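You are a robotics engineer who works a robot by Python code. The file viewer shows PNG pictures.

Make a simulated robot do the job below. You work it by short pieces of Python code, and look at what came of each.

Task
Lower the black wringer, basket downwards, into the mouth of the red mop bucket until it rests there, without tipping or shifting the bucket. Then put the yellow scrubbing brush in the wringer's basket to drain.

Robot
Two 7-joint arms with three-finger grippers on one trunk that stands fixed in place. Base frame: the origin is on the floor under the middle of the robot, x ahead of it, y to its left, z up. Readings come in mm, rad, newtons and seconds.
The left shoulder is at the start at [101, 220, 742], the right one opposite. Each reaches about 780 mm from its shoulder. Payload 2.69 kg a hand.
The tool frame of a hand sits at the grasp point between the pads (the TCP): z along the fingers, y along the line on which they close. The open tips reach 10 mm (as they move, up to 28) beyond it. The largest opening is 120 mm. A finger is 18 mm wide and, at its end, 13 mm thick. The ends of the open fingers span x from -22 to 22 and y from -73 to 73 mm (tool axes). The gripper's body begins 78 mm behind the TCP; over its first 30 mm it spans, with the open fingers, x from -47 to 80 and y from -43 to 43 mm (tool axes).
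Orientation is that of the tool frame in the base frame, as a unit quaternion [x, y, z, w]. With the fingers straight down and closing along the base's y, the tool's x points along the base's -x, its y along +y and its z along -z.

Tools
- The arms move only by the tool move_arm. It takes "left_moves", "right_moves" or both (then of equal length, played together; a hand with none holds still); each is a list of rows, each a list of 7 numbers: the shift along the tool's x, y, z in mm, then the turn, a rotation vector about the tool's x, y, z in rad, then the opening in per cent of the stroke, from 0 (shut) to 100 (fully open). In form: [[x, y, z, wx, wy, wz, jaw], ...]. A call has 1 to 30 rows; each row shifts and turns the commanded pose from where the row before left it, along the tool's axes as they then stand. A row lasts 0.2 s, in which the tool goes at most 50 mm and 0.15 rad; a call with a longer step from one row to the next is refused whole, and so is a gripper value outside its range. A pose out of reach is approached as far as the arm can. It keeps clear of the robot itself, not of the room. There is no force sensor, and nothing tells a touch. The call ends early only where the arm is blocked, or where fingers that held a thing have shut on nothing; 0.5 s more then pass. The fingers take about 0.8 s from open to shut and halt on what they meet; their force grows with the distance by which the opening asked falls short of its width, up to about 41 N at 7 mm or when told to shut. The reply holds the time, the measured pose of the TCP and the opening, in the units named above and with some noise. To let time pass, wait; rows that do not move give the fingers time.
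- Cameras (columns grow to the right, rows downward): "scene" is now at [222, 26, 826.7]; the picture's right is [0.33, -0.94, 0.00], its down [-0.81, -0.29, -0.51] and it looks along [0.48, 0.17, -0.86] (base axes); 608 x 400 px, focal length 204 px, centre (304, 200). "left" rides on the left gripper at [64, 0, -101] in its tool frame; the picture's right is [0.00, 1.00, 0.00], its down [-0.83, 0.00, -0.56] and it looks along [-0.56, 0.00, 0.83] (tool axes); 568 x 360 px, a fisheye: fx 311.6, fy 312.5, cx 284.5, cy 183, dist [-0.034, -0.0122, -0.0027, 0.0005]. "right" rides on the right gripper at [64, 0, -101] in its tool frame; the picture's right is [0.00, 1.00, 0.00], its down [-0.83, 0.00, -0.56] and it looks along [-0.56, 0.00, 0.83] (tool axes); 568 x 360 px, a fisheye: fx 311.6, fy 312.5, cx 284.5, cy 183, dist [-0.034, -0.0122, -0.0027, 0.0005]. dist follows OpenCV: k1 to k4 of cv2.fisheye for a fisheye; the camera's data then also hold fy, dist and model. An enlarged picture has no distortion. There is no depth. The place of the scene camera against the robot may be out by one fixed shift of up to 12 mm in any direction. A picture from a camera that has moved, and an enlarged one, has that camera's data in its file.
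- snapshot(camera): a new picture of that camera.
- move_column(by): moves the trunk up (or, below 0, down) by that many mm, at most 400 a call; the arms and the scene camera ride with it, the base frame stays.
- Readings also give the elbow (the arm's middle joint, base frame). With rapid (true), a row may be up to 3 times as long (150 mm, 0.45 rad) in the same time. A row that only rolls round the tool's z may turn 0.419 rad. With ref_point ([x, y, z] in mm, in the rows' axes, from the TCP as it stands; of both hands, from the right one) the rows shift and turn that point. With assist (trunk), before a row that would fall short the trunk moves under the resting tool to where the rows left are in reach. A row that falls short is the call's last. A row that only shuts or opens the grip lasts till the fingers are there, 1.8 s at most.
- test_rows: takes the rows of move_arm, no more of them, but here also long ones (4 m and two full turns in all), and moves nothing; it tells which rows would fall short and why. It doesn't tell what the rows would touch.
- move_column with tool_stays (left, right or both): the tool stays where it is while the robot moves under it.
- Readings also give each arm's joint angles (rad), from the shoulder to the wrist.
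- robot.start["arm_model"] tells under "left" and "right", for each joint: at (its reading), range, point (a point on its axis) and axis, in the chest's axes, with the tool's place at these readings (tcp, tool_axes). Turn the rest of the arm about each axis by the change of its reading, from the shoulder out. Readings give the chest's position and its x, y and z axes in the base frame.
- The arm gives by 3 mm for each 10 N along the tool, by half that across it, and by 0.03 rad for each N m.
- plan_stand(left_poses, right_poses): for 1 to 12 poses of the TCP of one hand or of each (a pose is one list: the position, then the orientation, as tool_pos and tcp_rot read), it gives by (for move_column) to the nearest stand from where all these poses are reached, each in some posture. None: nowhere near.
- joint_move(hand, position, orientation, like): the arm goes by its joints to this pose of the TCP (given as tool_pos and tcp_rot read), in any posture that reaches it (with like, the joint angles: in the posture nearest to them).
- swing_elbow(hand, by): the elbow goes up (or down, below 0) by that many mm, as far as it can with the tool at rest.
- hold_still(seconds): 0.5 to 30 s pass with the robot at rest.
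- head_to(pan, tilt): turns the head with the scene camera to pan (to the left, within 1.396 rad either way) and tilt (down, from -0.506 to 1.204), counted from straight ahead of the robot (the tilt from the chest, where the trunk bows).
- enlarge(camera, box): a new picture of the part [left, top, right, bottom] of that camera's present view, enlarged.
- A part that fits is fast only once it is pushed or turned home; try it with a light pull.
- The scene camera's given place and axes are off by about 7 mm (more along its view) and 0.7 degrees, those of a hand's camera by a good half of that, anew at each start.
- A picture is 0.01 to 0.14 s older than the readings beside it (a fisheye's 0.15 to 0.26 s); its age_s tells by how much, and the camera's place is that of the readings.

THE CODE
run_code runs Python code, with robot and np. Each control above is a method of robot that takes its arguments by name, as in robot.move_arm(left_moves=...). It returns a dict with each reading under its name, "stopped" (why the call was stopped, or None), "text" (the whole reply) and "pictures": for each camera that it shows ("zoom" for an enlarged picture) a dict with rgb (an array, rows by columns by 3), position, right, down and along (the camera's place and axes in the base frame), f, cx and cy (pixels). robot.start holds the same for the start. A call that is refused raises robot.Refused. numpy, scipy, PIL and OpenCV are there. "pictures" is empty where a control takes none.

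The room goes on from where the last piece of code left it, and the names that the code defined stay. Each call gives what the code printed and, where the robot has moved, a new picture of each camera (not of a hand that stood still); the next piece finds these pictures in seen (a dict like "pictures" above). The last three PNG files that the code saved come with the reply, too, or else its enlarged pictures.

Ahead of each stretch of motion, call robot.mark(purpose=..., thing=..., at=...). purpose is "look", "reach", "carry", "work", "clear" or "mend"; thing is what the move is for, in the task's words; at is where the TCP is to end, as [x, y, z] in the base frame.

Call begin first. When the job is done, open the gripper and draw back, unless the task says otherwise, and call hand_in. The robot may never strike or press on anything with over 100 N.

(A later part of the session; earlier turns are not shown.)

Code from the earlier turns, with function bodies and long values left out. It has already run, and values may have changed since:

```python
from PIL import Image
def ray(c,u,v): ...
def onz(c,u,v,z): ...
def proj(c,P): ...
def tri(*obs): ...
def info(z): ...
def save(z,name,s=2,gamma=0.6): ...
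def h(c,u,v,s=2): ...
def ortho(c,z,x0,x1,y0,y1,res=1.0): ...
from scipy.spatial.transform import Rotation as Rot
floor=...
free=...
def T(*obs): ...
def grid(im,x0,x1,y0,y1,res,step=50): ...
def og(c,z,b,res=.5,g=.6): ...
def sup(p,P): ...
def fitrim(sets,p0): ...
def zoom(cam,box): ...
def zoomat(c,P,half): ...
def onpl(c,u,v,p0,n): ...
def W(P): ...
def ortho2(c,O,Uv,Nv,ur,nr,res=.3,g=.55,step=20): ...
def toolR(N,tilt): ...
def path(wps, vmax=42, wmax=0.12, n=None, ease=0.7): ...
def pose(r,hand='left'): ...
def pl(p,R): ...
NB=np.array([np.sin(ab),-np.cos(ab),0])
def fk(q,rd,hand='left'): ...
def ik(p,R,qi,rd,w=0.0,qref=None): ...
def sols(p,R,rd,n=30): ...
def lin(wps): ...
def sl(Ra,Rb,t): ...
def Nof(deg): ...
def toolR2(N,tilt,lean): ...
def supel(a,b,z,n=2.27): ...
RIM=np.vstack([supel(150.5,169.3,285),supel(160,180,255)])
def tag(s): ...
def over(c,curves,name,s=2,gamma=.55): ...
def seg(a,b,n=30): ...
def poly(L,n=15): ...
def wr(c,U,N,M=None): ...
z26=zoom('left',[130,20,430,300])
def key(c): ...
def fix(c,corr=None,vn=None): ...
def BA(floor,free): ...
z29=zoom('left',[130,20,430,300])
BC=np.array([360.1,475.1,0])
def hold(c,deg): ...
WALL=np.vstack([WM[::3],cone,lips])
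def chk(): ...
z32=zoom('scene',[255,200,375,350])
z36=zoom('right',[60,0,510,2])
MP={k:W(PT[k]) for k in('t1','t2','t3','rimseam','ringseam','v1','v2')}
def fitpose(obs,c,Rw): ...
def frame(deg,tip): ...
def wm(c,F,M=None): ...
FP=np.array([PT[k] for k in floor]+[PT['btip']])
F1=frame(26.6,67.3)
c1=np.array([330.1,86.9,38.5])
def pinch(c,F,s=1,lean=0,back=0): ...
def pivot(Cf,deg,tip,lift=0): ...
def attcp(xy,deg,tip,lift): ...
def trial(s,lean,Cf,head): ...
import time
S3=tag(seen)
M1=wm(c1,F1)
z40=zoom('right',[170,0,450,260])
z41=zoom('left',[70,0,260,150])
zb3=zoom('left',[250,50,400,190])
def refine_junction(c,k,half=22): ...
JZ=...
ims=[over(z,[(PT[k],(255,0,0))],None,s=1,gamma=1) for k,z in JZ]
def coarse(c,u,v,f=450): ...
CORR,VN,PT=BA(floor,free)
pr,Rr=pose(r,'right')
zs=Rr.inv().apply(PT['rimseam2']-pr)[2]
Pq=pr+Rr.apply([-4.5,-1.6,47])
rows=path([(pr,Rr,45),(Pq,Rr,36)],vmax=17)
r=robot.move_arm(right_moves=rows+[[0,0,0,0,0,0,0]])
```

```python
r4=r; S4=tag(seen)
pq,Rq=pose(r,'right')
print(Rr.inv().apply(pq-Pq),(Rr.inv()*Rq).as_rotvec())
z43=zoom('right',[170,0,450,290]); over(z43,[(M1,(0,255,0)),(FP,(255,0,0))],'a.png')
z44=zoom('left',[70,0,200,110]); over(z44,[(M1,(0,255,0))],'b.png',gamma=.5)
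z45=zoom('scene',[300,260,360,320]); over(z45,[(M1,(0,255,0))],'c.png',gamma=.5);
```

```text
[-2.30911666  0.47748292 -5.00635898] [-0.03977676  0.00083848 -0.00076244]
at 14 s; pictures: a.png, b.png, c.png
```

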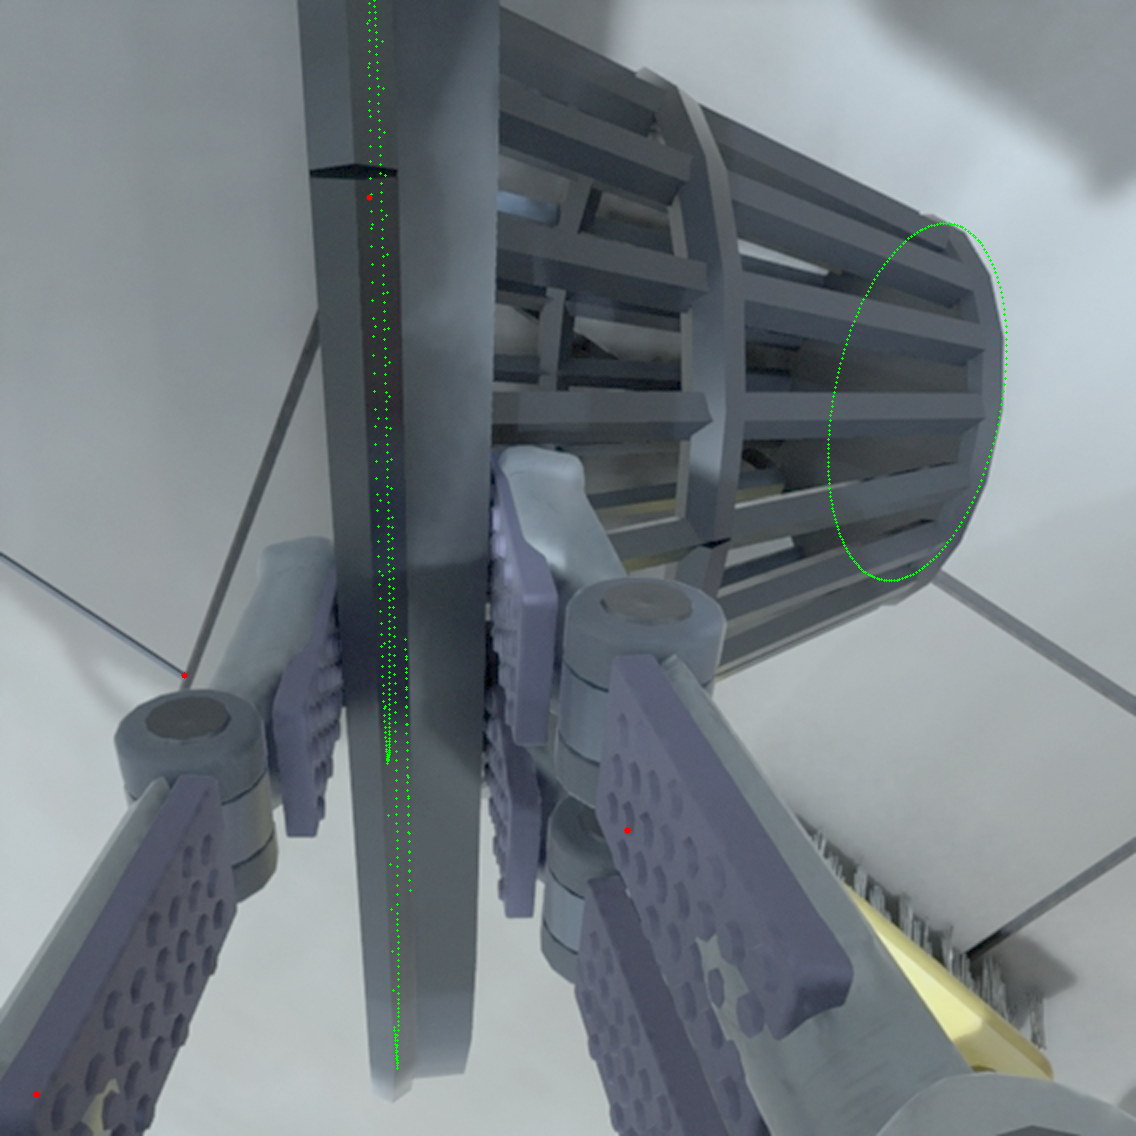

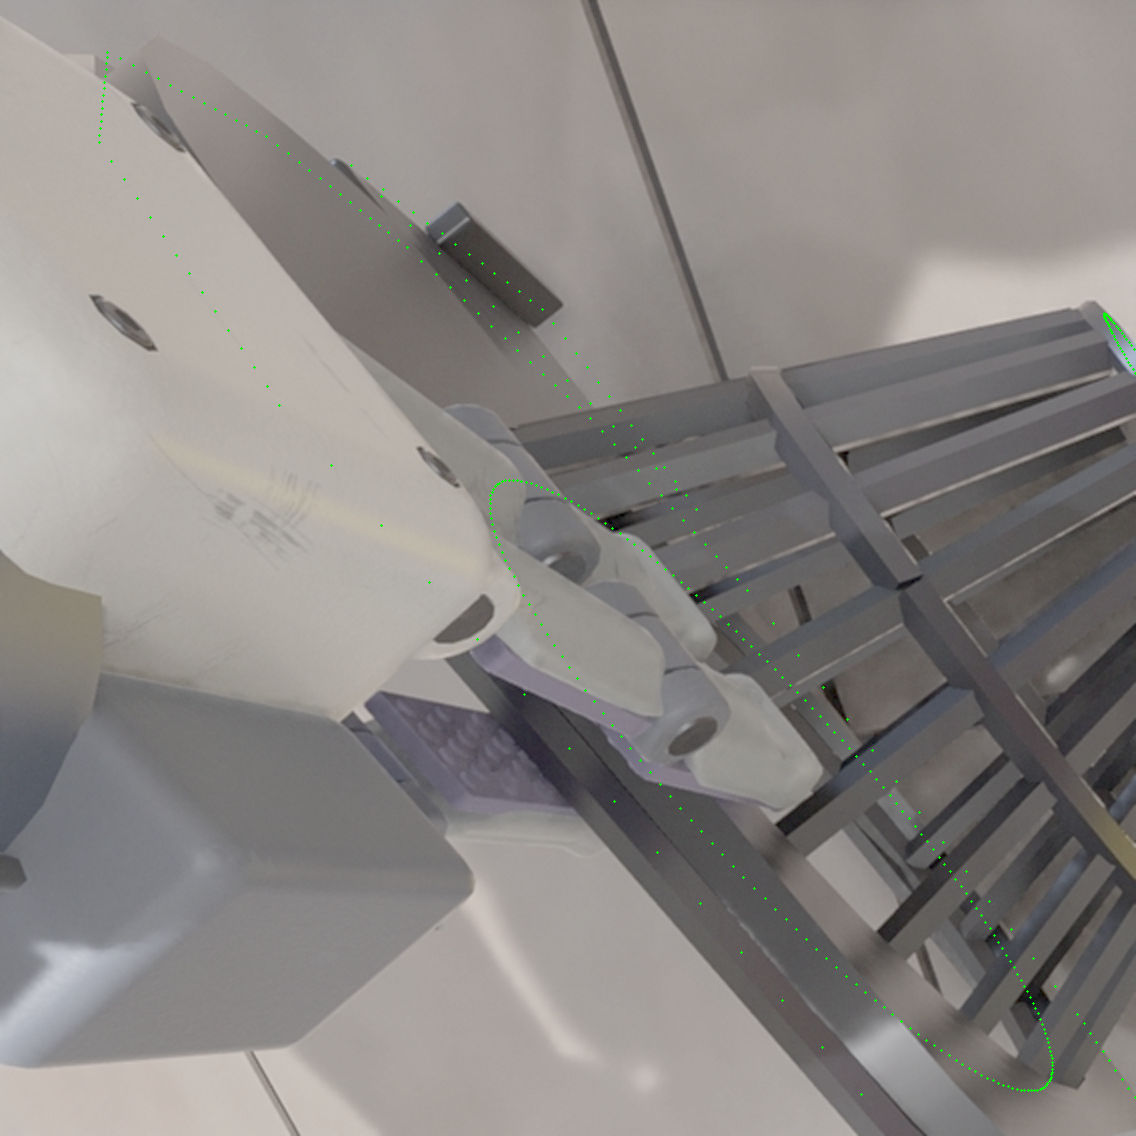

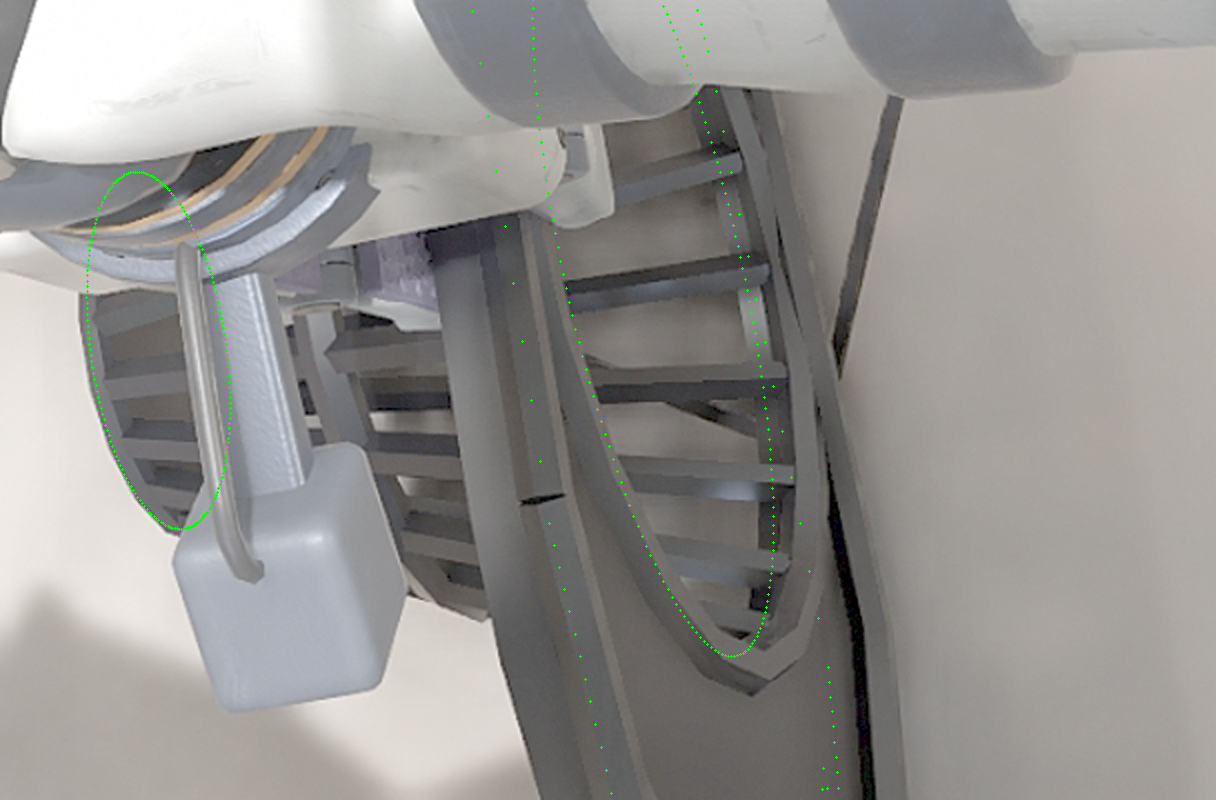

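```python
c1b=c1+PT['rimseam2']-wm(c1,F1,MP['rimseam'])[0]
Pm=onpl(*h(z41,714,494),c1b,F1[:,0]); MP['midseam']=(Pm-c1b)@F1; print(MP['midseam'],c1b)
print(T(h(z43,356,170),h(z45,544,498)),PT['rimseam2'],T(h(z43,712,544),h(z44,910,582)),Pm)
z46=zoom('scene',[325,315,365,350]); over(z46,[(M1,(0,255,0))],'c.png',gamma=.5);
```

```text
[ -0.         -73.67091107  64.89880631] [331.97083208  90.14925241  38.65204111]
(array([314.3,   1.2, 189.2]), [0.6, 0.6]) [313.96105239  -1.40998178 184.31694584] (array([346.8,  58.9, 128.2]), [1.9, 1.9]) [346.04908126  62.03563843 131.66110415]
at 14 s; pictures: c.png
```

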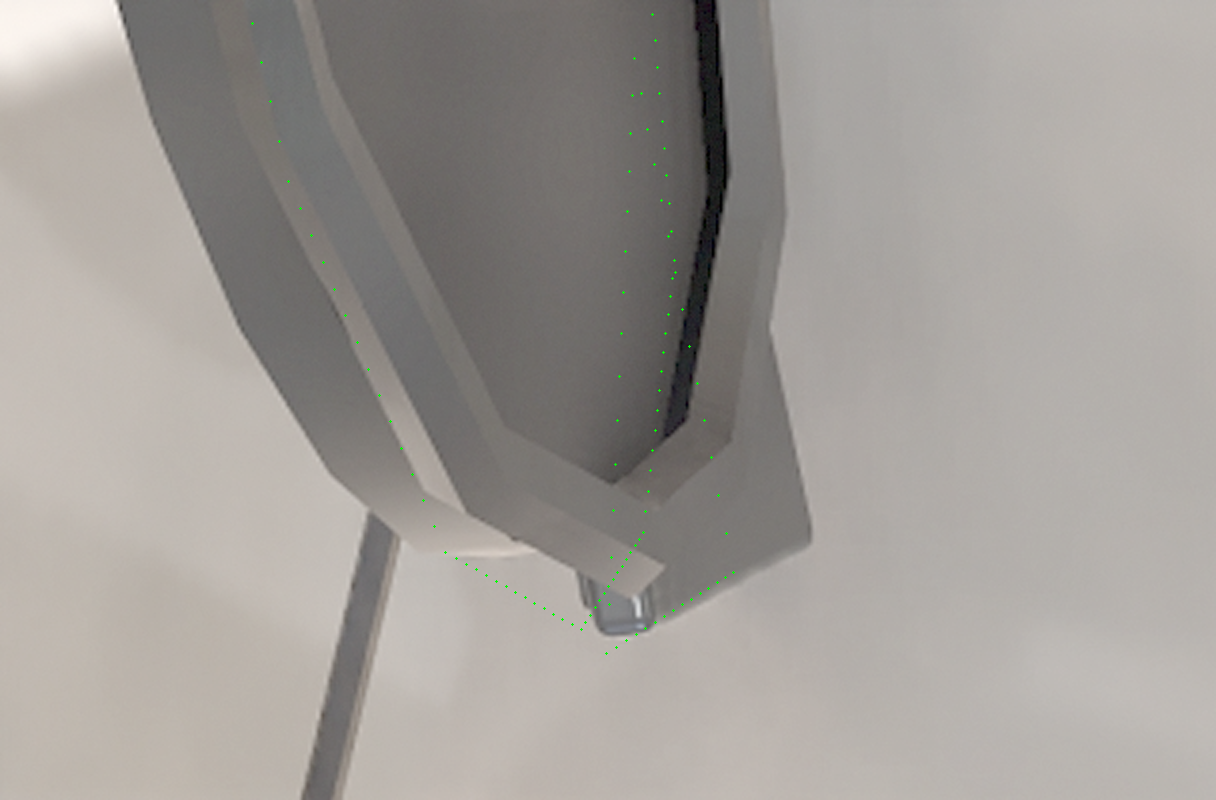

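```python
c2,F2=fitpose([('rimseam',h(z43,356,170)),('rimseam',h(z45,544,498)),('t3',coarse(*h(z46,812,540))),((-138.7,-60,121),coarse(*h(z46,468,513))),((0,-68,64),coarse(*h(z43,712,544),f=200)),((0,-68,64),coarse(*h(z44,910,582),f=200))],c1b,F1)
def ang(F): return np.degrees(np.arctan2(F[1,0],F[0,0])).round(1),np.degrees(np.arcsin(-F[2,1])).round(1),np.degrees(np.arcsin(F[2,0])).round(1)
print(c2,ang(F2),wm(c2,F2,WALL)[:,2].min())
F2=frame(26.6,62.5); c2=np.array([314.3,1.2,189.2])-F2@MP['rimseam']; print(c2,wm(c2,F2,WALL)[:,2].min())
HR=(Rq.inv().apply(c2-pq),Rq.inv().as_matrix()@F2)
def toolfor(c,F,H):
    Rt=Rot.from_matrix(F@np.linalg.inv(H[1])); return np.array(c,float)-Rt.apply(H[0]),Rt,0
def objfor(p_,R_,H): return p_+R_.apply(H[0]),R_.as_matrix()@H[1]
def attcp(xy,deg,tip,lift):
    c,F=pivot([0,0],deg,tip,lift); q=toolfor(c,F,HR)[0]; return c+np.r_[np.array(xy)-q[:2],0],F
BR=np.array([[x,y,z] for x,y in [(480,106),(452,140),(513,140),(482,125),(460,200),(513,200)] for z in(0,30)]+[[483,y,85] for y in(125,150,200)])
KN=np.array([[x,y,z] for y in np.arange(-140,141,20) for x,z in [(202,320),(202,350),(175,285),(130,270)]])
def chk2(H,extra={}):
    for p_,R_ in zip(path.pp,path.rr):
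        c,F=objfor(p_,R_,H); P=wm(c,F,WALL)
        print(p_.round(),ang(F),{k:round(np.linalg.norm(P[:,None]-Q,axis=2).min()) for k,Q in dict(brush=BR,knee=KN,rim=RIM,**extra).items()},'z',P[:,2].min().round())
Cf=[365,-95]; HD=145
w=[(Pq,Rr,0),toolfor(*attcp([366,5],29,62,14),HR),toolfor(*attcp([378,-65],55,60,16),HR),toolfor(*attcp([385,-100],100,57,14),HR),toolfor(*pivot(Cf,HD-3,50,8),HR),toolfor(*pivot(Cf,HD,35,5),HR),toolfor(*pivot(Cf,HD,20,4),HR),toolfor(*pivot(Cf,HD,3,4),HR)]
rows=path(w,vmax=28,wmax=.125); print(len(rows)); chk2(HR)
if len(rows)<=30: print(robot.test_rows(right_moves=rows)['text'])
```

```text
res [-0.2 -0.9 -0.  -3.5  0.6  0.1 -2.6 -0.5  1.9 -0.2  0.8  2.3]
[334.48447464  82.00156566  37.32103779] (np.float64(26.8), np.float64(63.1), np.float64(-1.2)) -1.0277620684632964
[337.88338014  81.62901128  37.87020014] -0.21305716364717142
28
[361.  30. 185.] (np.float64(26.6), np.float64(60.2), np.float64(0.1)) {'brush': 66, 'knee': 148, 'rim': 251} z -6.0
[363.  21. 194.] (np.float64(27.1), np.float64(61.1), np.float64(0.0)) {'brush': 74, 'knee': 143, 'rim': 256} z 3.0
[366.   6. 204.] (np.float64(28.9), np.float64(62.0), np.float64(-0.0)) {'brush': 85, 'knee': 140, 'rim': 267} z 14.0
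[369. -14. 205.] (np.float64(33.1), np.float64(61.8), np.float64(0.0)) {'brush': 93, 'knee': 145, 'rim': 280} z 15.0
[373. -34. 206.] (np.float64(39.6), np.float64(61.2), np.float64(0.1)) {'brush': 95, 'knee': 153, 'rim': 287} z 16.0
[376. -52. 207.] (np.float64(47.1), np.float64(60.6), np.float64(0.0)) {'brush': 93, 'knee': 164, 'rim': 290} z 16.0
[378. -64. 207.] (np.float64(54.2), np.float64(60.0), np.float64(-0.0)) {'brush': 88, 'knee': 175, 'rim': 290} z 16.0
[379. -72. 207.] (np.float64(60.6), np.float64(59.6), np.float64(0.0)) {'brush': 80, 'knee': 186, 'rim': 287} z 16.0
[381. -79. 207.] (np.float64(67.0), np.float64(59.2), np.float64(-0.0)) {'brush': 72, 'knee': 195, 'rim': 285} z 16.0
[382. -86. 207.] (np.float64(73.4), np.float64(58.8), np.float64(-0.0)) {'brush': 66, 'knee': 202, 'rim': 282} z 15.0
[383. -91. 207.] (np.float64(79.8), np.float64(58.4), np.float64(-0.1)) {'brush': 58, 'knee': 208, 'rim': 279} z 15.0
[384. -96. 207.] (np.float64(86.2), np.float64(58.0), np.float64(-0.1)) {'brush': 54, 'knee': 215, 'rim': 274} z 15.0
[384. -99. 206.] (np.float64(92.5), np.float64(57.6), np.float64(-0.1)) {'brush': 47, 'knee': 218, 'rim': 271} z 14.0
[ 385. -100.  206.] (np.float64(98.9), np.float64(57.1), np.float64(-0.0)) {'brush': 43, 'knee': 211, 'rim': 267} z 14.0
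[385. -99. 206.] (np.float64(105.7), np.float64(56.6), np.float64(0.1)) {'brush': 47, 'knee': 203, 'rim': 263} z 14.0
[386. -94. 206.] (np.float64(113.4), np.float64(56.0), np.float64(0.1)) {'brush': 60, 'knee': 195, 'rim': 259} z 13.0
[386. -87. 205.] (np.float64(121.5), np.float64(55.3), np.float64(0.1)) {'brush': 68, 'knee': 188, 'rim': 256} z 12.0
[386. -80. 204.] (np.float64(129.1), np.float64(54.3), np.float64(0.1)) {'brush': 75, 'knee': 180, 'rim': 255} z 12.0
[386. -73. 203.] (np.float64(135.6), np.float64(53.1), np.float64(0.0)) {'brush': 72, 'knee': 172, 'rim': 254} z 10.0
[386. -68. 202.] (np.float64(140.2), np.float64(51.6), np.float64(-0.0)) {'brush': 69, 'knee': 166, 'rim': 254} z 9.0
[386. -67. 200.] (np.float64(142.1), np.float64(49.6), np.float64(0.0)) {'brush': 65, 'knee': 164, 'rim': 253} z 8.0
[375. -81. 197.] (np.float64(143.3), np.float64(44.0), np.float64(0.1)) {'brush': 73, 'knee': 157, 'rim': 257} z 6.0
[ 359. -102.  191.] (np.float64(144.7), np.float64(36.6), np.float64(0.0)) {'brush': 89, 'knee': 147, 'rim': 256} z 5.0
[ 347. -119.  183.] (np.float64(145.4), np.float64(30.2), np.float64(-0.1)) {'brush': 102, 'knee': 143, 'rim': 255} z 5.0
[ 336. -135.  173.] (np.float64(145.1), np.float64(23.8), np.float64(-0.0)) {'brush': 113, 'knee': 142, 'rim': 255} z 4.0
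[ 326. -150.  162.] (np.float64(145.0), np.float64(17.4), np.float64(-0.0)) {'brush': 125, 'knee': 145, 'rim': 257} z 4.0
[ 316. -164.  149.] (np.float64(145.0), np.float64(11.0), np.float64(-0.0)) {'brush': 138, 'knee': 150, 'rim': 261} z 4.0
[ 309. -174.  137.] (np.float64(145.0), np.float64(5.9), np.float64(-0.0)) {'brush': 149, 'knee': 156, 'rim': 266} z 4.0
[ 305. -179.  130.] (np.float64(145.0), np.float64(3.0), np.float64(0.0)) {'brush': 155, 'knee': 161, 'rim': 269} z 4.0
every row is in reach
at 14 s; pictures: scene
```

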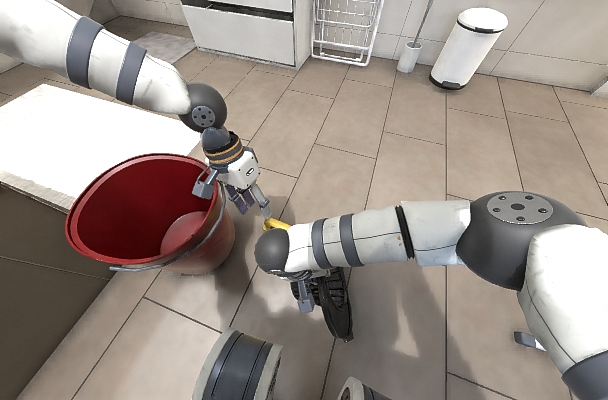

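```python
robot.mark(purpose='mend',thing='black wringer',at=[float(x) for x in w[-1][0].round()])
curR=(path.pp[21],path.rr[21],0)
r=robot.move_arm(right_moves=rows[:21]); print(r['text']); time.sleep(.5); print(curR[0],curR[1].as_quat())
pq,Rq=pose(r,'right'); c,F=objfor(pq,Rq,HR); M=wm(c,F)
z47=zoom('right',[170,0,450,290]); over(z47,[(M,(0,255,0)),(FP,(255,0,0))],'a.png')
z48=zoom('scene',[280,230,420,370]); over(z48,[(M,(0,255,0)),(FP,(255,0,0))],'b.png');
```

```text
time_s: 18.8
left_tool_pos: [430.4, 216.2, 304.4]
left_tcp_rot: [0.09, 0.988, -0.117, -0.054]
left_finger_gap: 54.1
left_joint angles: [2.777, 0.826, 0.602, 1.981, -1.262, -0.744, 0.621]
left_elbow: [329.6, 425.8, 695.8]
right_tool_pos: [379.0, -79.7, 196.3]
right_tcp_rot: [0.895, -0.297, 0.107, -0.315]
right_finger_gap: 18.7
right_joint angles: [2.332, 0.227, 0.264, 2.129, -0.469, 0.955, -2.442]
right_elbow: [409.1, -279.4, 593.8]
right joints allow a turn about the tool's z of: [6.283, -1.047]
trunk travel left (down, up): [-16.0, 422.0]
chest position: [115.2, -0.7, 656.9]
chest axes: [[0.6733, 0.0, -0.7393], [0.0, 1.0, 0.0], [0.7393, 0.0, 0.6733]]
head pan, tilt: [0.342, 1.037]
[375.49362161 -81.00165684 196.52156733] [-0.89502175  0.29633074 -0.10479313  0.31645309]
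at 19 s; pictures: scene, right, a.png, b.png
```

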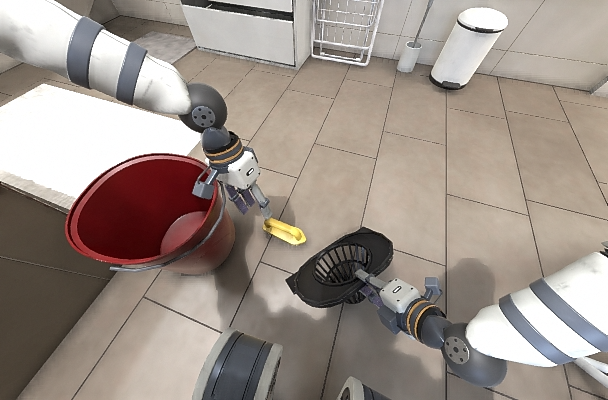

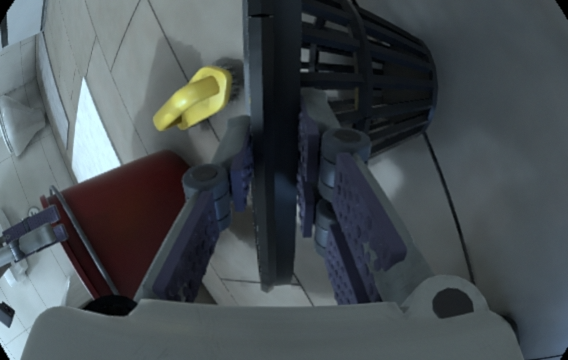

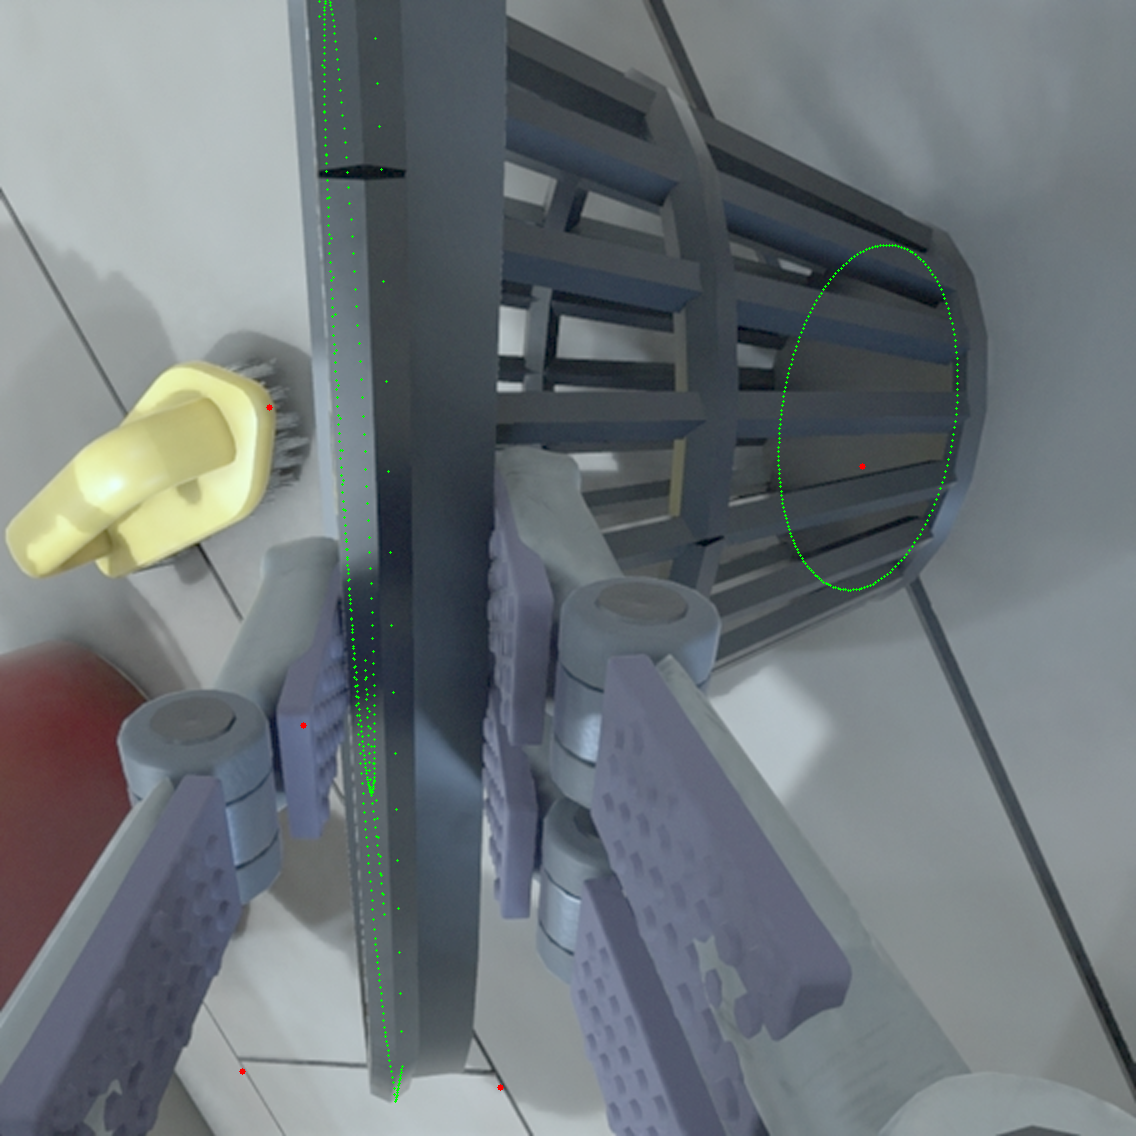

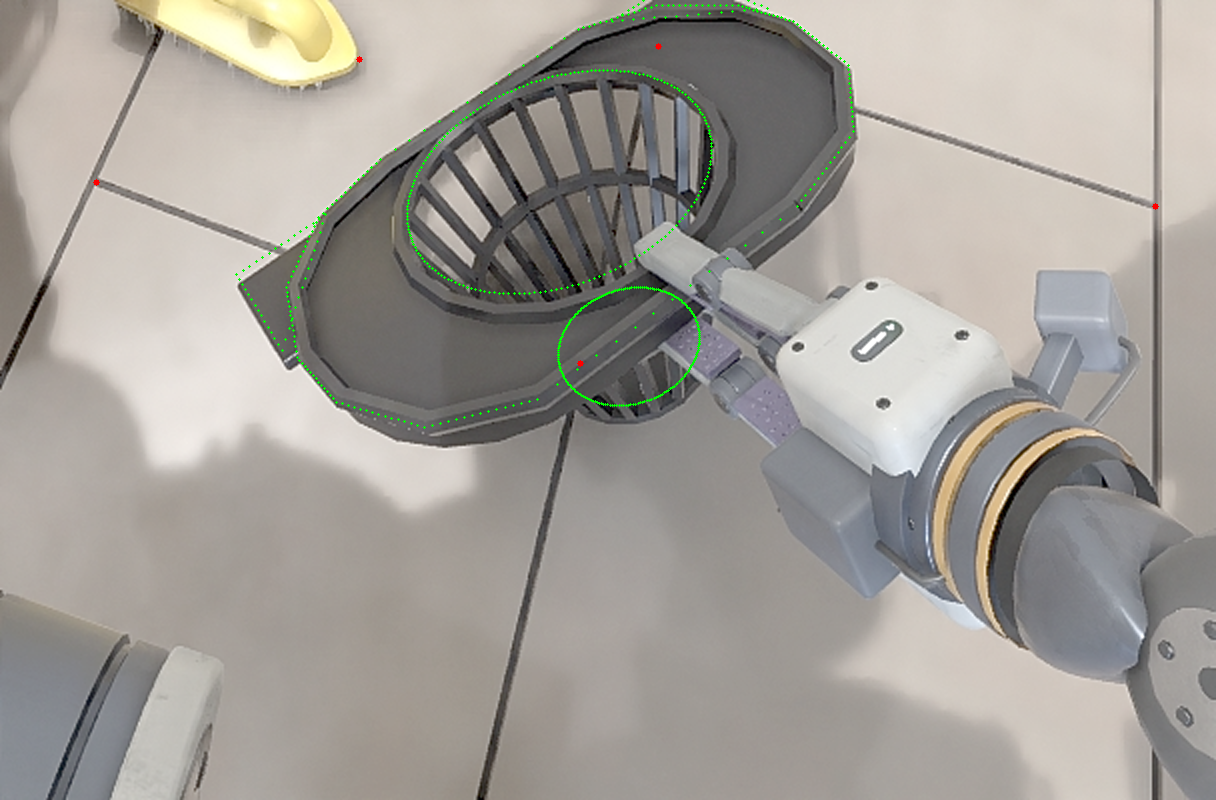

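```python
c3,F3=fitpose([('rimseam',h(z47,363,171)),('rimseam',h(z48,801,207)),('t1',h(z48,238,287)),('t2',h(z48,288,367)),('v2',h(z48,429,432)),((-138.7,-60,121),h(z48,851,66)),((0,-68,64),coarse(*h(z47,706,541),f=200))],c,F)
print(c3,ang(F3),c,ang(F))
HR2=(Rq.inv().apply(c3-pq),Rq.inv().as_matrix()@F3); print(HR2,HR)
for H in (HR,HR2): print(toolfor(*pivot(Cf,HD,0,0),H)[0],toolfor(*pivot(Cf,HD,0,0),H)[1].as_matrix().round(3))
```

```text
res [-0.1 -0.1 -1.5 -1.5  0.3 -0.6 -0.3 -1.1  0.8  2.3 -0.1  0.2  3.3  1.8]
[377.79415888 -84.18028501  35.69853851] (np.float64(144.0), np.float64(43.1), np.float64(-0.6)) [377.67240922 -82.89749525  35.38892633] (np.float64(143.2), np.float64(44.1), np.float64(-0.1))
(array([  1.00871752, 104.13235483, 122.35109973]), array([[-0.99989781, -0.0059385 , -0.01300375],
       [ 0.01370824, -0.14024366, -0.99002212],
       [-0.00405555,  0.99009921, -0.14031073]])) (array([  0.14135506, 103.58128101, 123.18789854]), array([[-0.99999734, -0.00121741,  0.00195844],
       [-0.00179464, -0.12244407, -0.99247379],
       [-0.00144805,  0.99247467, -0.12244156]]))
[ 301.73457879 -184.47084853  117.88474815] [[ 0.818 -0.069  0.57 ]
 [-0.575 -0.101  0.812]
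 [ 0.002 -0.992 -0.122]]
[ 303.83364017 -182.21976916  120.27362442] [[ 0.816 -0.092  0.571]
 [-0.578 -0.107  0.809]
 [-0.013 -0.99  -0.14 ]]
at 19 s; pictures: none, as the robot has not moved
```

```python
HRm=((HR[0]+HR2[0])/2,None); u_,s_,vt_=np.linalg.svd(HR[1]+HR2[1]); HRm=(HRm[0],u_@vt_)
w=[(pq,Rq,0),toolfor(*pivot(Cf,HD,30,5),HRm),toolfor(*pivot(Cf,HD,15,4),HRm),toolfor(*pivot(Cf,HD,4,2),HRm),toolfor(*pivot(Cf,HD,0,-.5),HRm)]
rows=path(w,vmax=28,wmax=.11)
t=robot.test_rows(right_moves=rows)['text']; print(t,len(rows))
if 'every row' in t:
    robot.mark(purpose='mend',thing='black wringer',at=[float(x) for x in w[-1][0].round()])
    r=robot.move_arm(right_moves=rows); print(r['text']); time.sleep(.5); print(w[-1][0],w[-1][1].as_quat()); curR=w[-1]
    pq,Rq=pose(r,'right'); c,F=objfor(pq,Rq,HRm); M=wm(c,F); print(c,ang(F))
    z49=zoom('scene',[280,230,420,370]); over(z49,[(M,(0,255,0)),(FP,(255,0,0))],'b.png')
    z50=zoom('left',[0,0,180,120]); over(z50,[(M,(0,255,0)),(FP,(255,0,0))],'a.png')
```

```text
every row is in reach 8
time_s: 21.0
left_tool_pos: [430.4, 216.4, 304.6]
left_tcp_rot: [0.091, 0.987, -0.118, -0.053]
left_finger_gap: 54.1
left_joint angles: [2.777, 0.826, 0.602, 1.981, -1.262, -0.744, 0.621]
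left_elbow: [329.6, 425.8, 695.8]
right_tool_pos: [301.1, -183.1, 118.7]
right_tcp_rot: [0.711, -0.227, 0.196, -0.636]
right_finger_gap: 18.7
right_joint angles: [1.403, 0.454, 0.281, 0.991, -1.485, 1.689, -1.84]
right_elbow: [249.1, -342.7, 402.7]
right joints allow a turn about the tool's z of: [4.712, -1.047]
trunk travel left (down, up): [-16.0, 422.0]
chest position: [115.0, -0.7, 657.0]
chest axes: [[0.6735, -0.0001, -0.7392], [0.0, 1.0, -0.0001], [0.7392, 0.0, 0.6735]]
head pan, tilt: [0.342, 1.037]
[ 302.77409167 -183.3463664   118.5872583 ] [ 0.71635658 -0.22917579  0.1973012  -0.62879563]
[363.60862869 -92.44856579   1.5082425 ] (np.float64(145.3), np.float64(-1.0), np.float64(0.3))
at 21 s; pictures: scene, right, b.png, a.png
```

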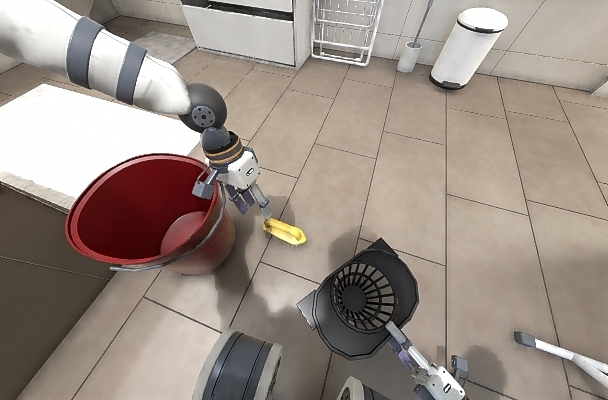

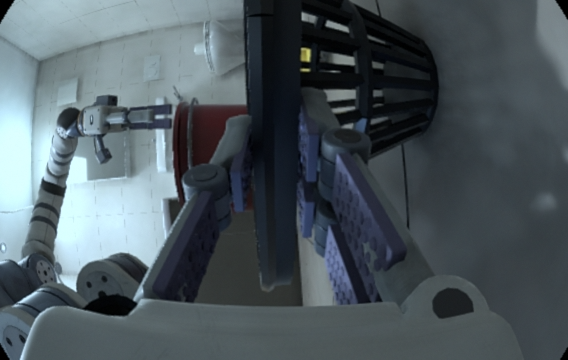

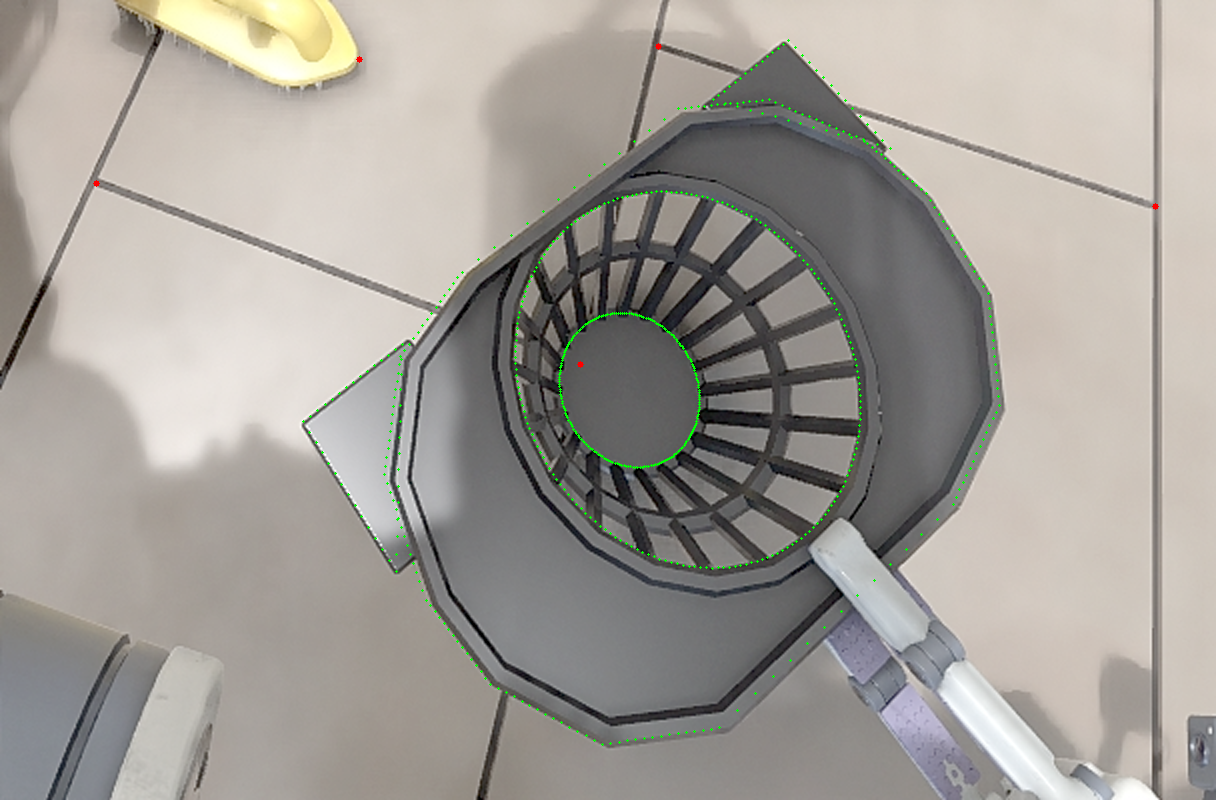

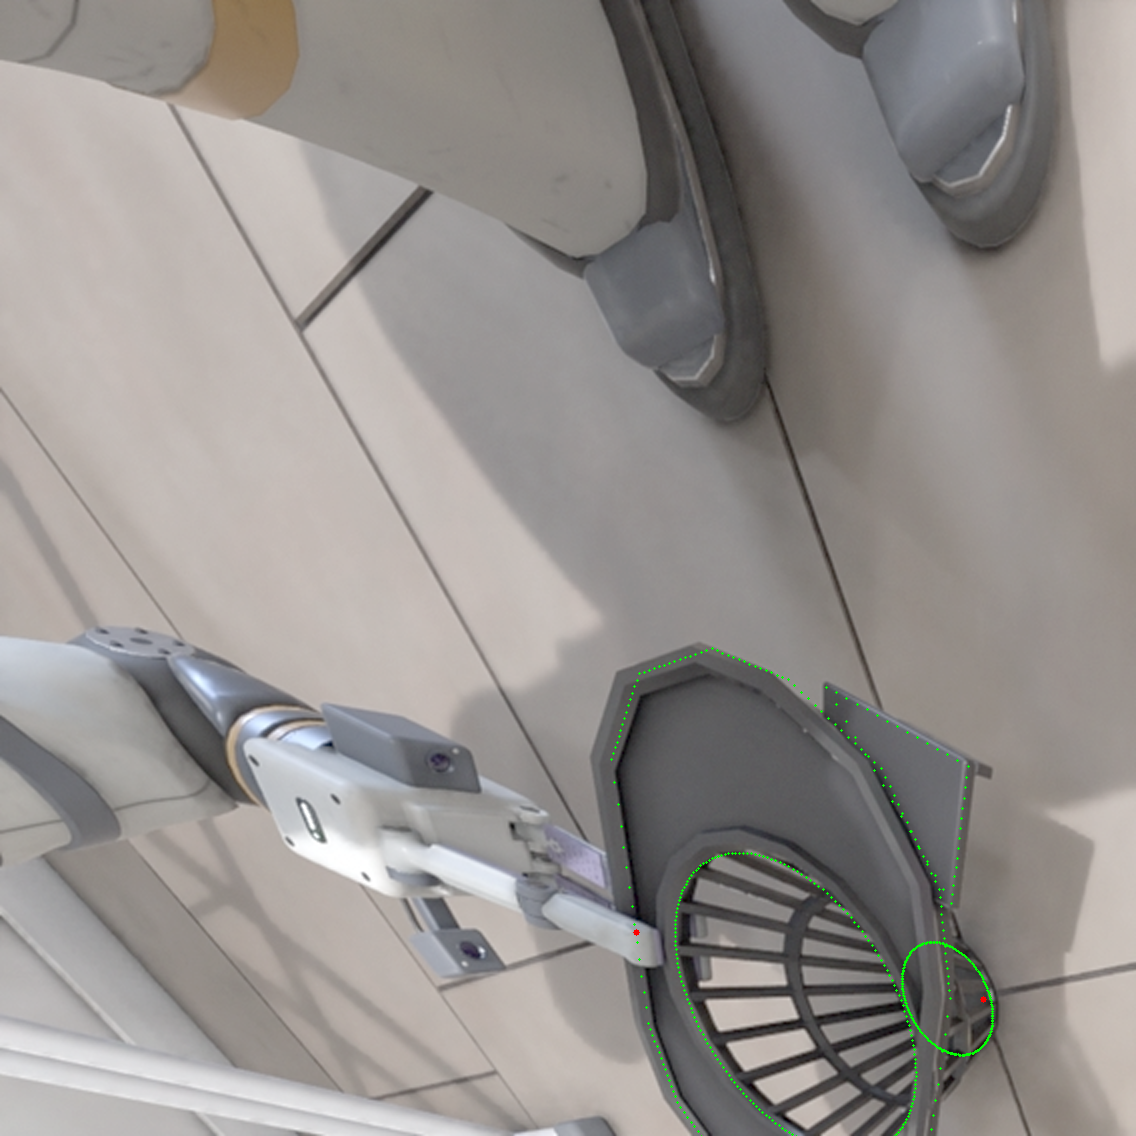

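```python
def intool(c,u,v,x):
    cam=fix(c); Rc=np.c_[c['right'],c['down'],c['along']]; Rct=np.array([[0,1,0],[-.831,0,-.556],[-.556,0,.831]]).T
    Rt=Rc@Rct.T; pt=np.array(c['position'])-Rt@[64,0,-101]
    return (Rt.T@(onpl(*h(c,u,v),pt+Rt@[x,0,0],Rt[:,0])-pt)).round(1)
print('left open 65: outer',intool(z26,800,412,22),intool(z26,920,585,22),' inner',intool(z26,325,498,9),intool(z26,205,690,9))
print('left first grasp: outer',intool(z29,717,570,22),' inner',intool(z29,440,510,9),intool(z29,382,680,9))
print('right open: outer',intool(z40,616,512,22),intool(z40,718,662,22),' inner',intool(z40,220,602,9),intool(z40,123,772,9))
print('right pinch: outer',intool(z47,497,455,22),intool(z47,522,590,22),' inner',intool(z47,338,570,9),intool(z47,307,708,9))
z51=zoomat(S3['left'],wm(c,F,[0,85,110])[0],35); save(z51,'a.png',gamma=.5)
z52=zoom('scene',[322,258,352,290]); save(z52,'b.png',gamma=.5)
z53=zoom('right',[30,70,200,190]); save(z53,'c.png',gamma=.8)
```

```text
left open 65: outer [22.  29.4 28. ] [ 22.   32.3 -19.3]  inner [  9.  -36.   27.4] [  9.  -36.7 -19.4]
left first grasp: outer [ 22.   13.5 -16.6]  inner [  9.  -19.7  24.5] [  9.  -19.7 -16.9]
right open: outer [22.  26.5 29.5] [ 22.   29.  -18.2]  inner [  9.  -29.8  30.3] [  9.  -31.6 -16.6]
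right pinch: outer [22.  10.2 29.4] [ 22.   10.4 -15.2]  inner [  9.  -12.   19.7] [  9.  -12.2 -16.8]
at 21 s; pictures: a.png, b.png, c.png
```

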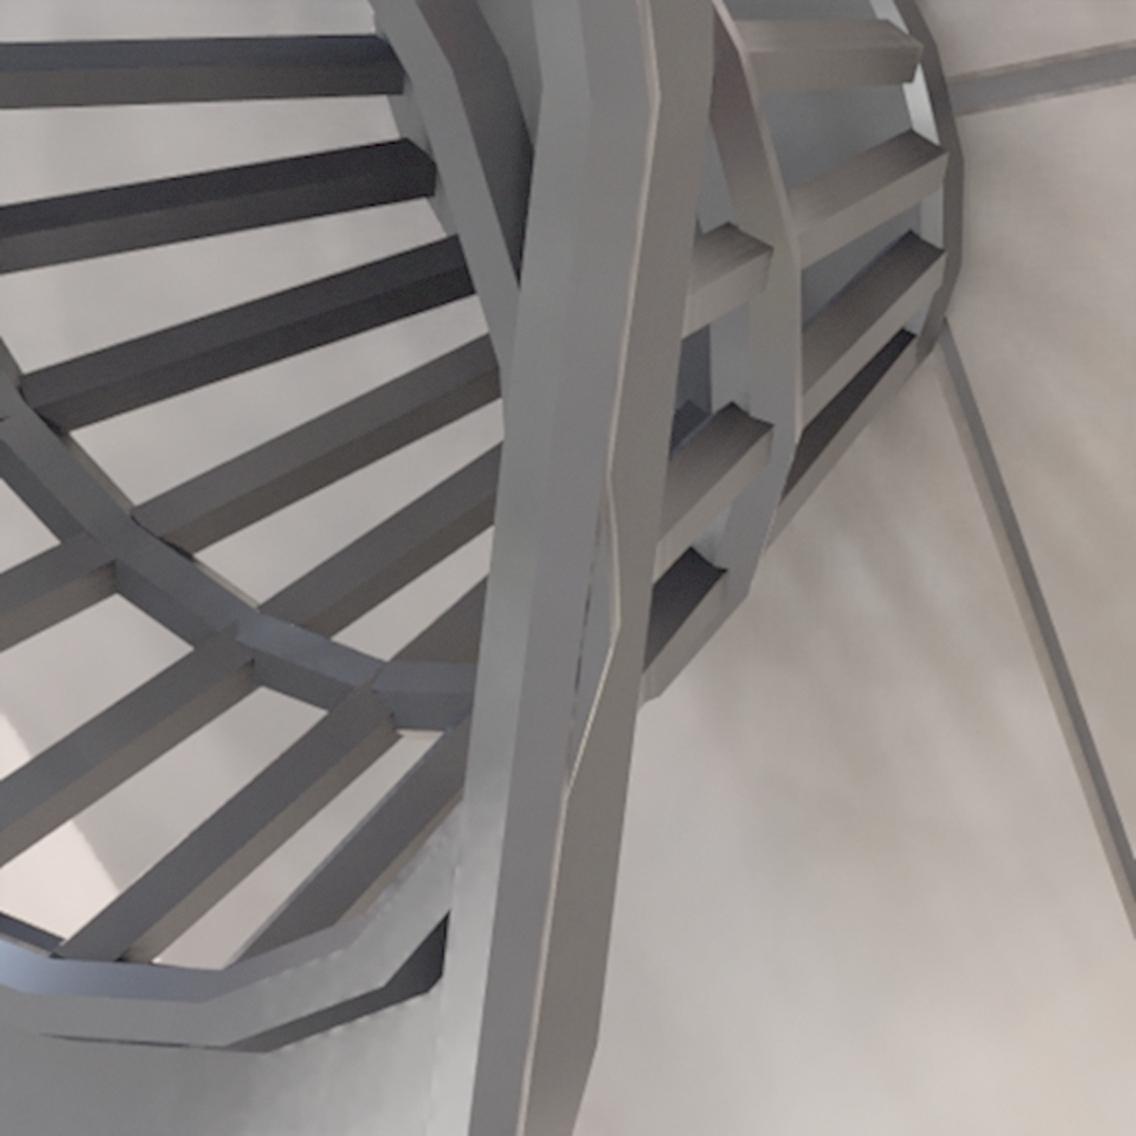

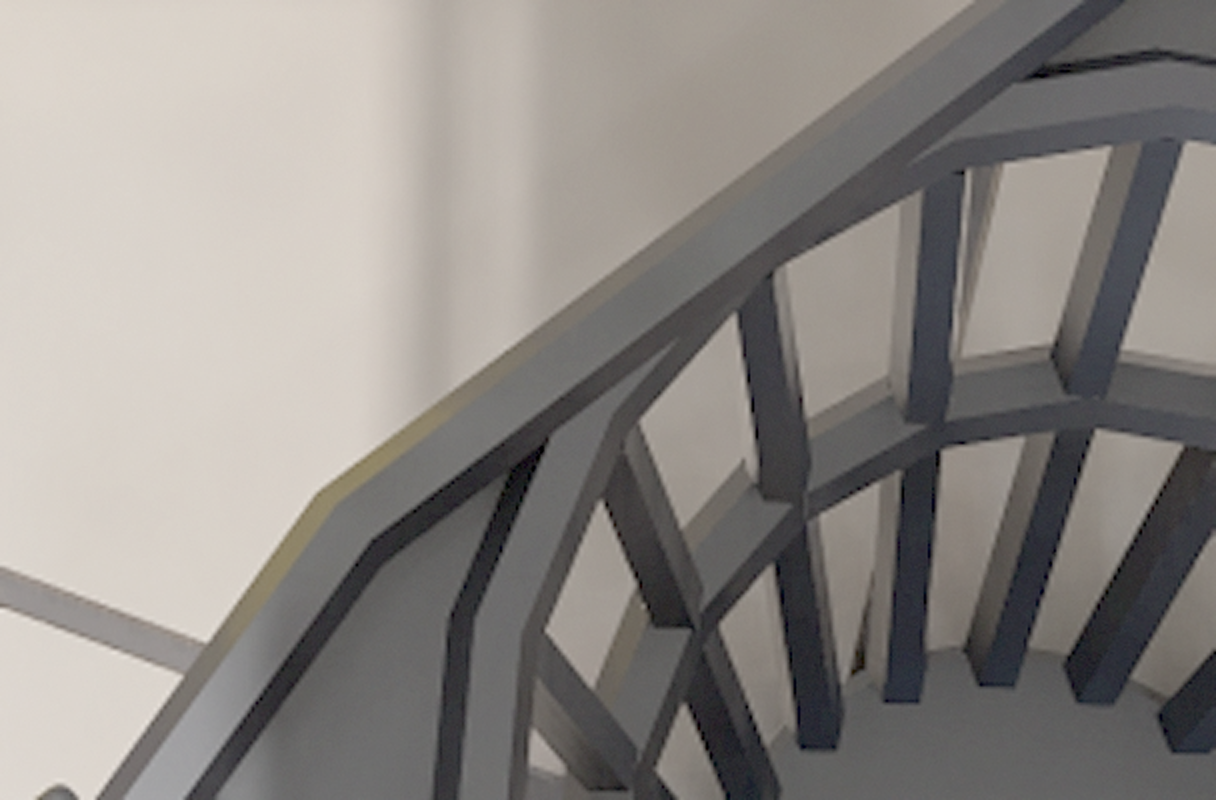

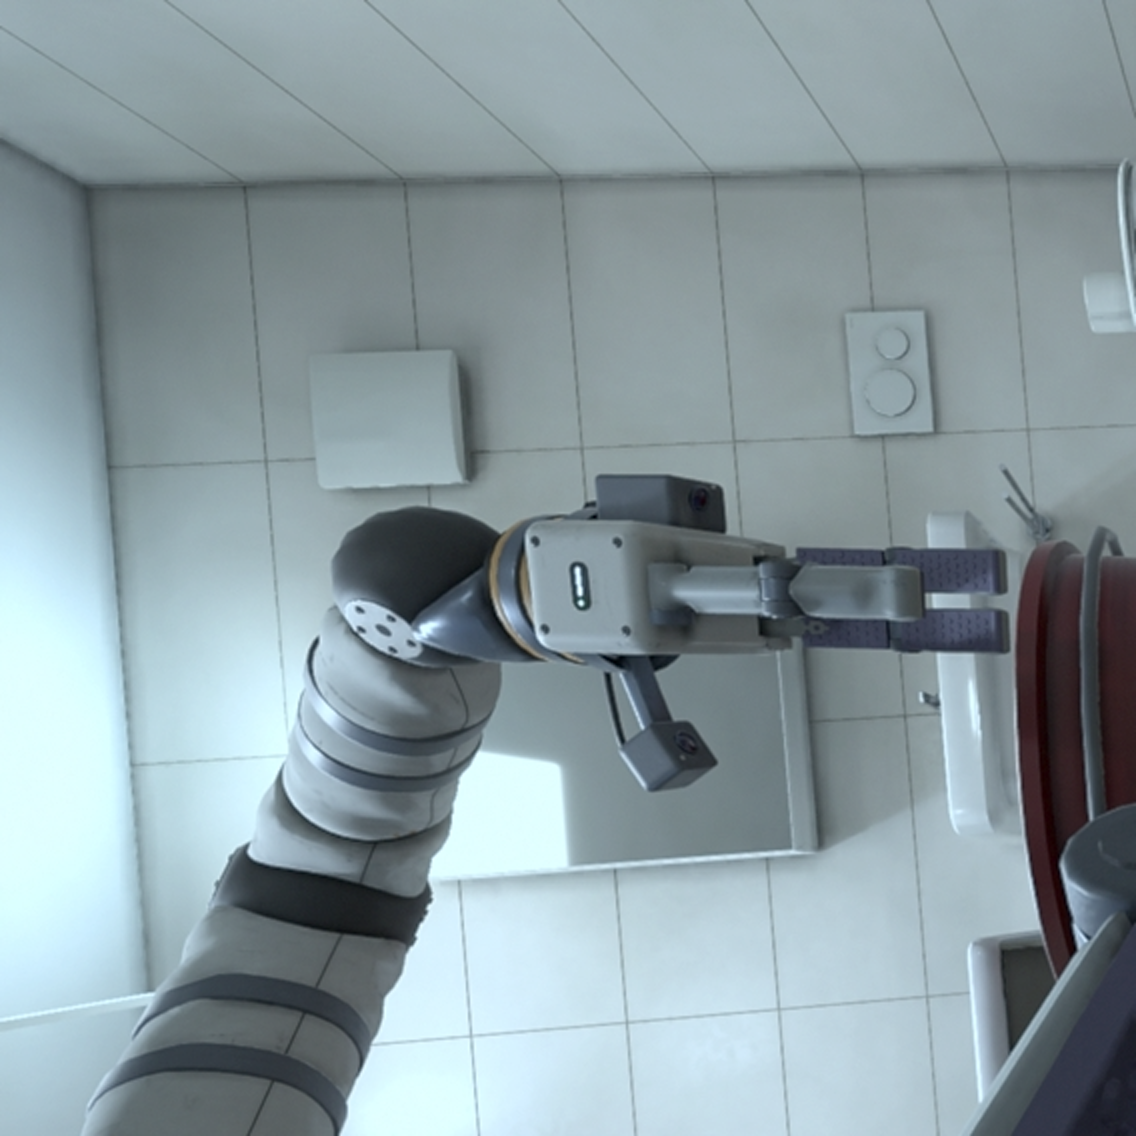

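```python
cw,Fw=np.array([363.6,-93,0.]),frame(145.3,0)
def front(c,F,back=0,tilt=19.5,lean=4):
    U,N,A=F.T; t=np.radians(tilt); z=-np.sin(t)*N-np.cos(t)*A; y=np.cos(t)*N-np.sin(t)*A
    R_=Rot.from_matrix(np.c_[np.cross(y,z),y,z])*Rot.from_euler('y',lean,degrees=True)
    return c+81*N+109.5*A+R_.apply([0,2.5,-back]),R_
p,R=pose(r)
zq=Rq.apply([0,0,1])
rr=[[0,0,0,0,0,0,36]]+path([(pq,Rq,36),(pq-42*zq,Rq,36),(pq-62*zq+[5,-8,45],Rq,36),(np.array([325,-270,275.]),Rq,36)],vmax=30)
preL=front(cw,Fw,60)+(38,)
ll=path([(p,R,45),(np.array([430,95,225.]),sl(R,preL[1],.6),40),preL],vmax=36)
print(len(rr),len(ll),preL[0],front(cw,Fw)[0])
ll=[[0,0,0,0,0,0,45]]*(len(rr)-len(ll))+ll
CT=BC+22*NB
chain=[preL]+[front(c_,frame(d_,0))+(0,) for c_,d_ in [(cw,145.3),(cw+[0,0,30],145.3),(np.array([400,40,170]),165),(np.array([400,190,315]),183),(np.array([378,360,318]),189.2),(CT+[0,0,240],189.2),(CT+[0,0,170],189.2)]]
ex=lin(chain)
t=robot.test_rows(left_moves=ll+ex,right_moves=rr+[[0,0,0,0,0,0,36]]*len(ex))['text']; print(t)
if 'every row' in t:
    robot.mark(purpose='mend',thing='black wringer',at=[float(x) for x in front(cw,Fw)[0].round()])
    r=robot.move_arm(left_moves=ll,right_moves=rr); print(r['text']); time.sleep(.5)
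    M=wm(cw,Fw)
    z54=zoom('scene',[280,230,420,370]); over(z54,[(M,(0,255,0)),(FP,(255,0,0))],'b.png')
    z55=zoom('left',[130,20,430,300]); over(z55,[(M,(0,255,0)),(FP,(255,0,0)),(wm(cw,Fw,[0,84,121]),(0,0,255))],'a.png')
```

```text
10 8 [425.86819026 -10.42539261 165.08619868] [411.05320764 -24.46886496 108.66548285]
every row is in reach
time_s: 23.9
left_tool_pos: [424.4, -11.9, 165.4]
left_tcp_rot: [0.3, 0.938, -0.15, -0.085]
left_finger_gap: 46.9
left_joint angles: [2.171, 0.084, 0.867, 1.312, -1.171, -0.7, 0.377]
left_elbow: [407.8, 220.7, 556.3]
right_tool_pos: [323.7, -267.8, 275.4]
right_tcp_rot: [0.715, -0.23, 0.195, -0.63]
right_finger_gap: 43.0
right_joint angles: [2.08, 0.857, -0.058, 1.693, -1.82, 1.653, -1.955]
right_elbow: [299.0, -439.6, 555.3]
left joints allow a turn about the tool's z of: [3.316, -3.491]
right joints allow a turn about the tool's z of: [4.887, -1.047]
trunk travel left (down, up): [-16.0, 422.0]
chest position: [115.1, -0.7, 656.9]
chest axes: [[0.6734, 0.0, -0.7393], [0.0, 1.0, 0.0], [0.7393, -0.0001, 0.6734]]
head pan, tilt: [0.342, 1.037]
at 24 s; pictures: scene, right, left, b.png, a.png
```

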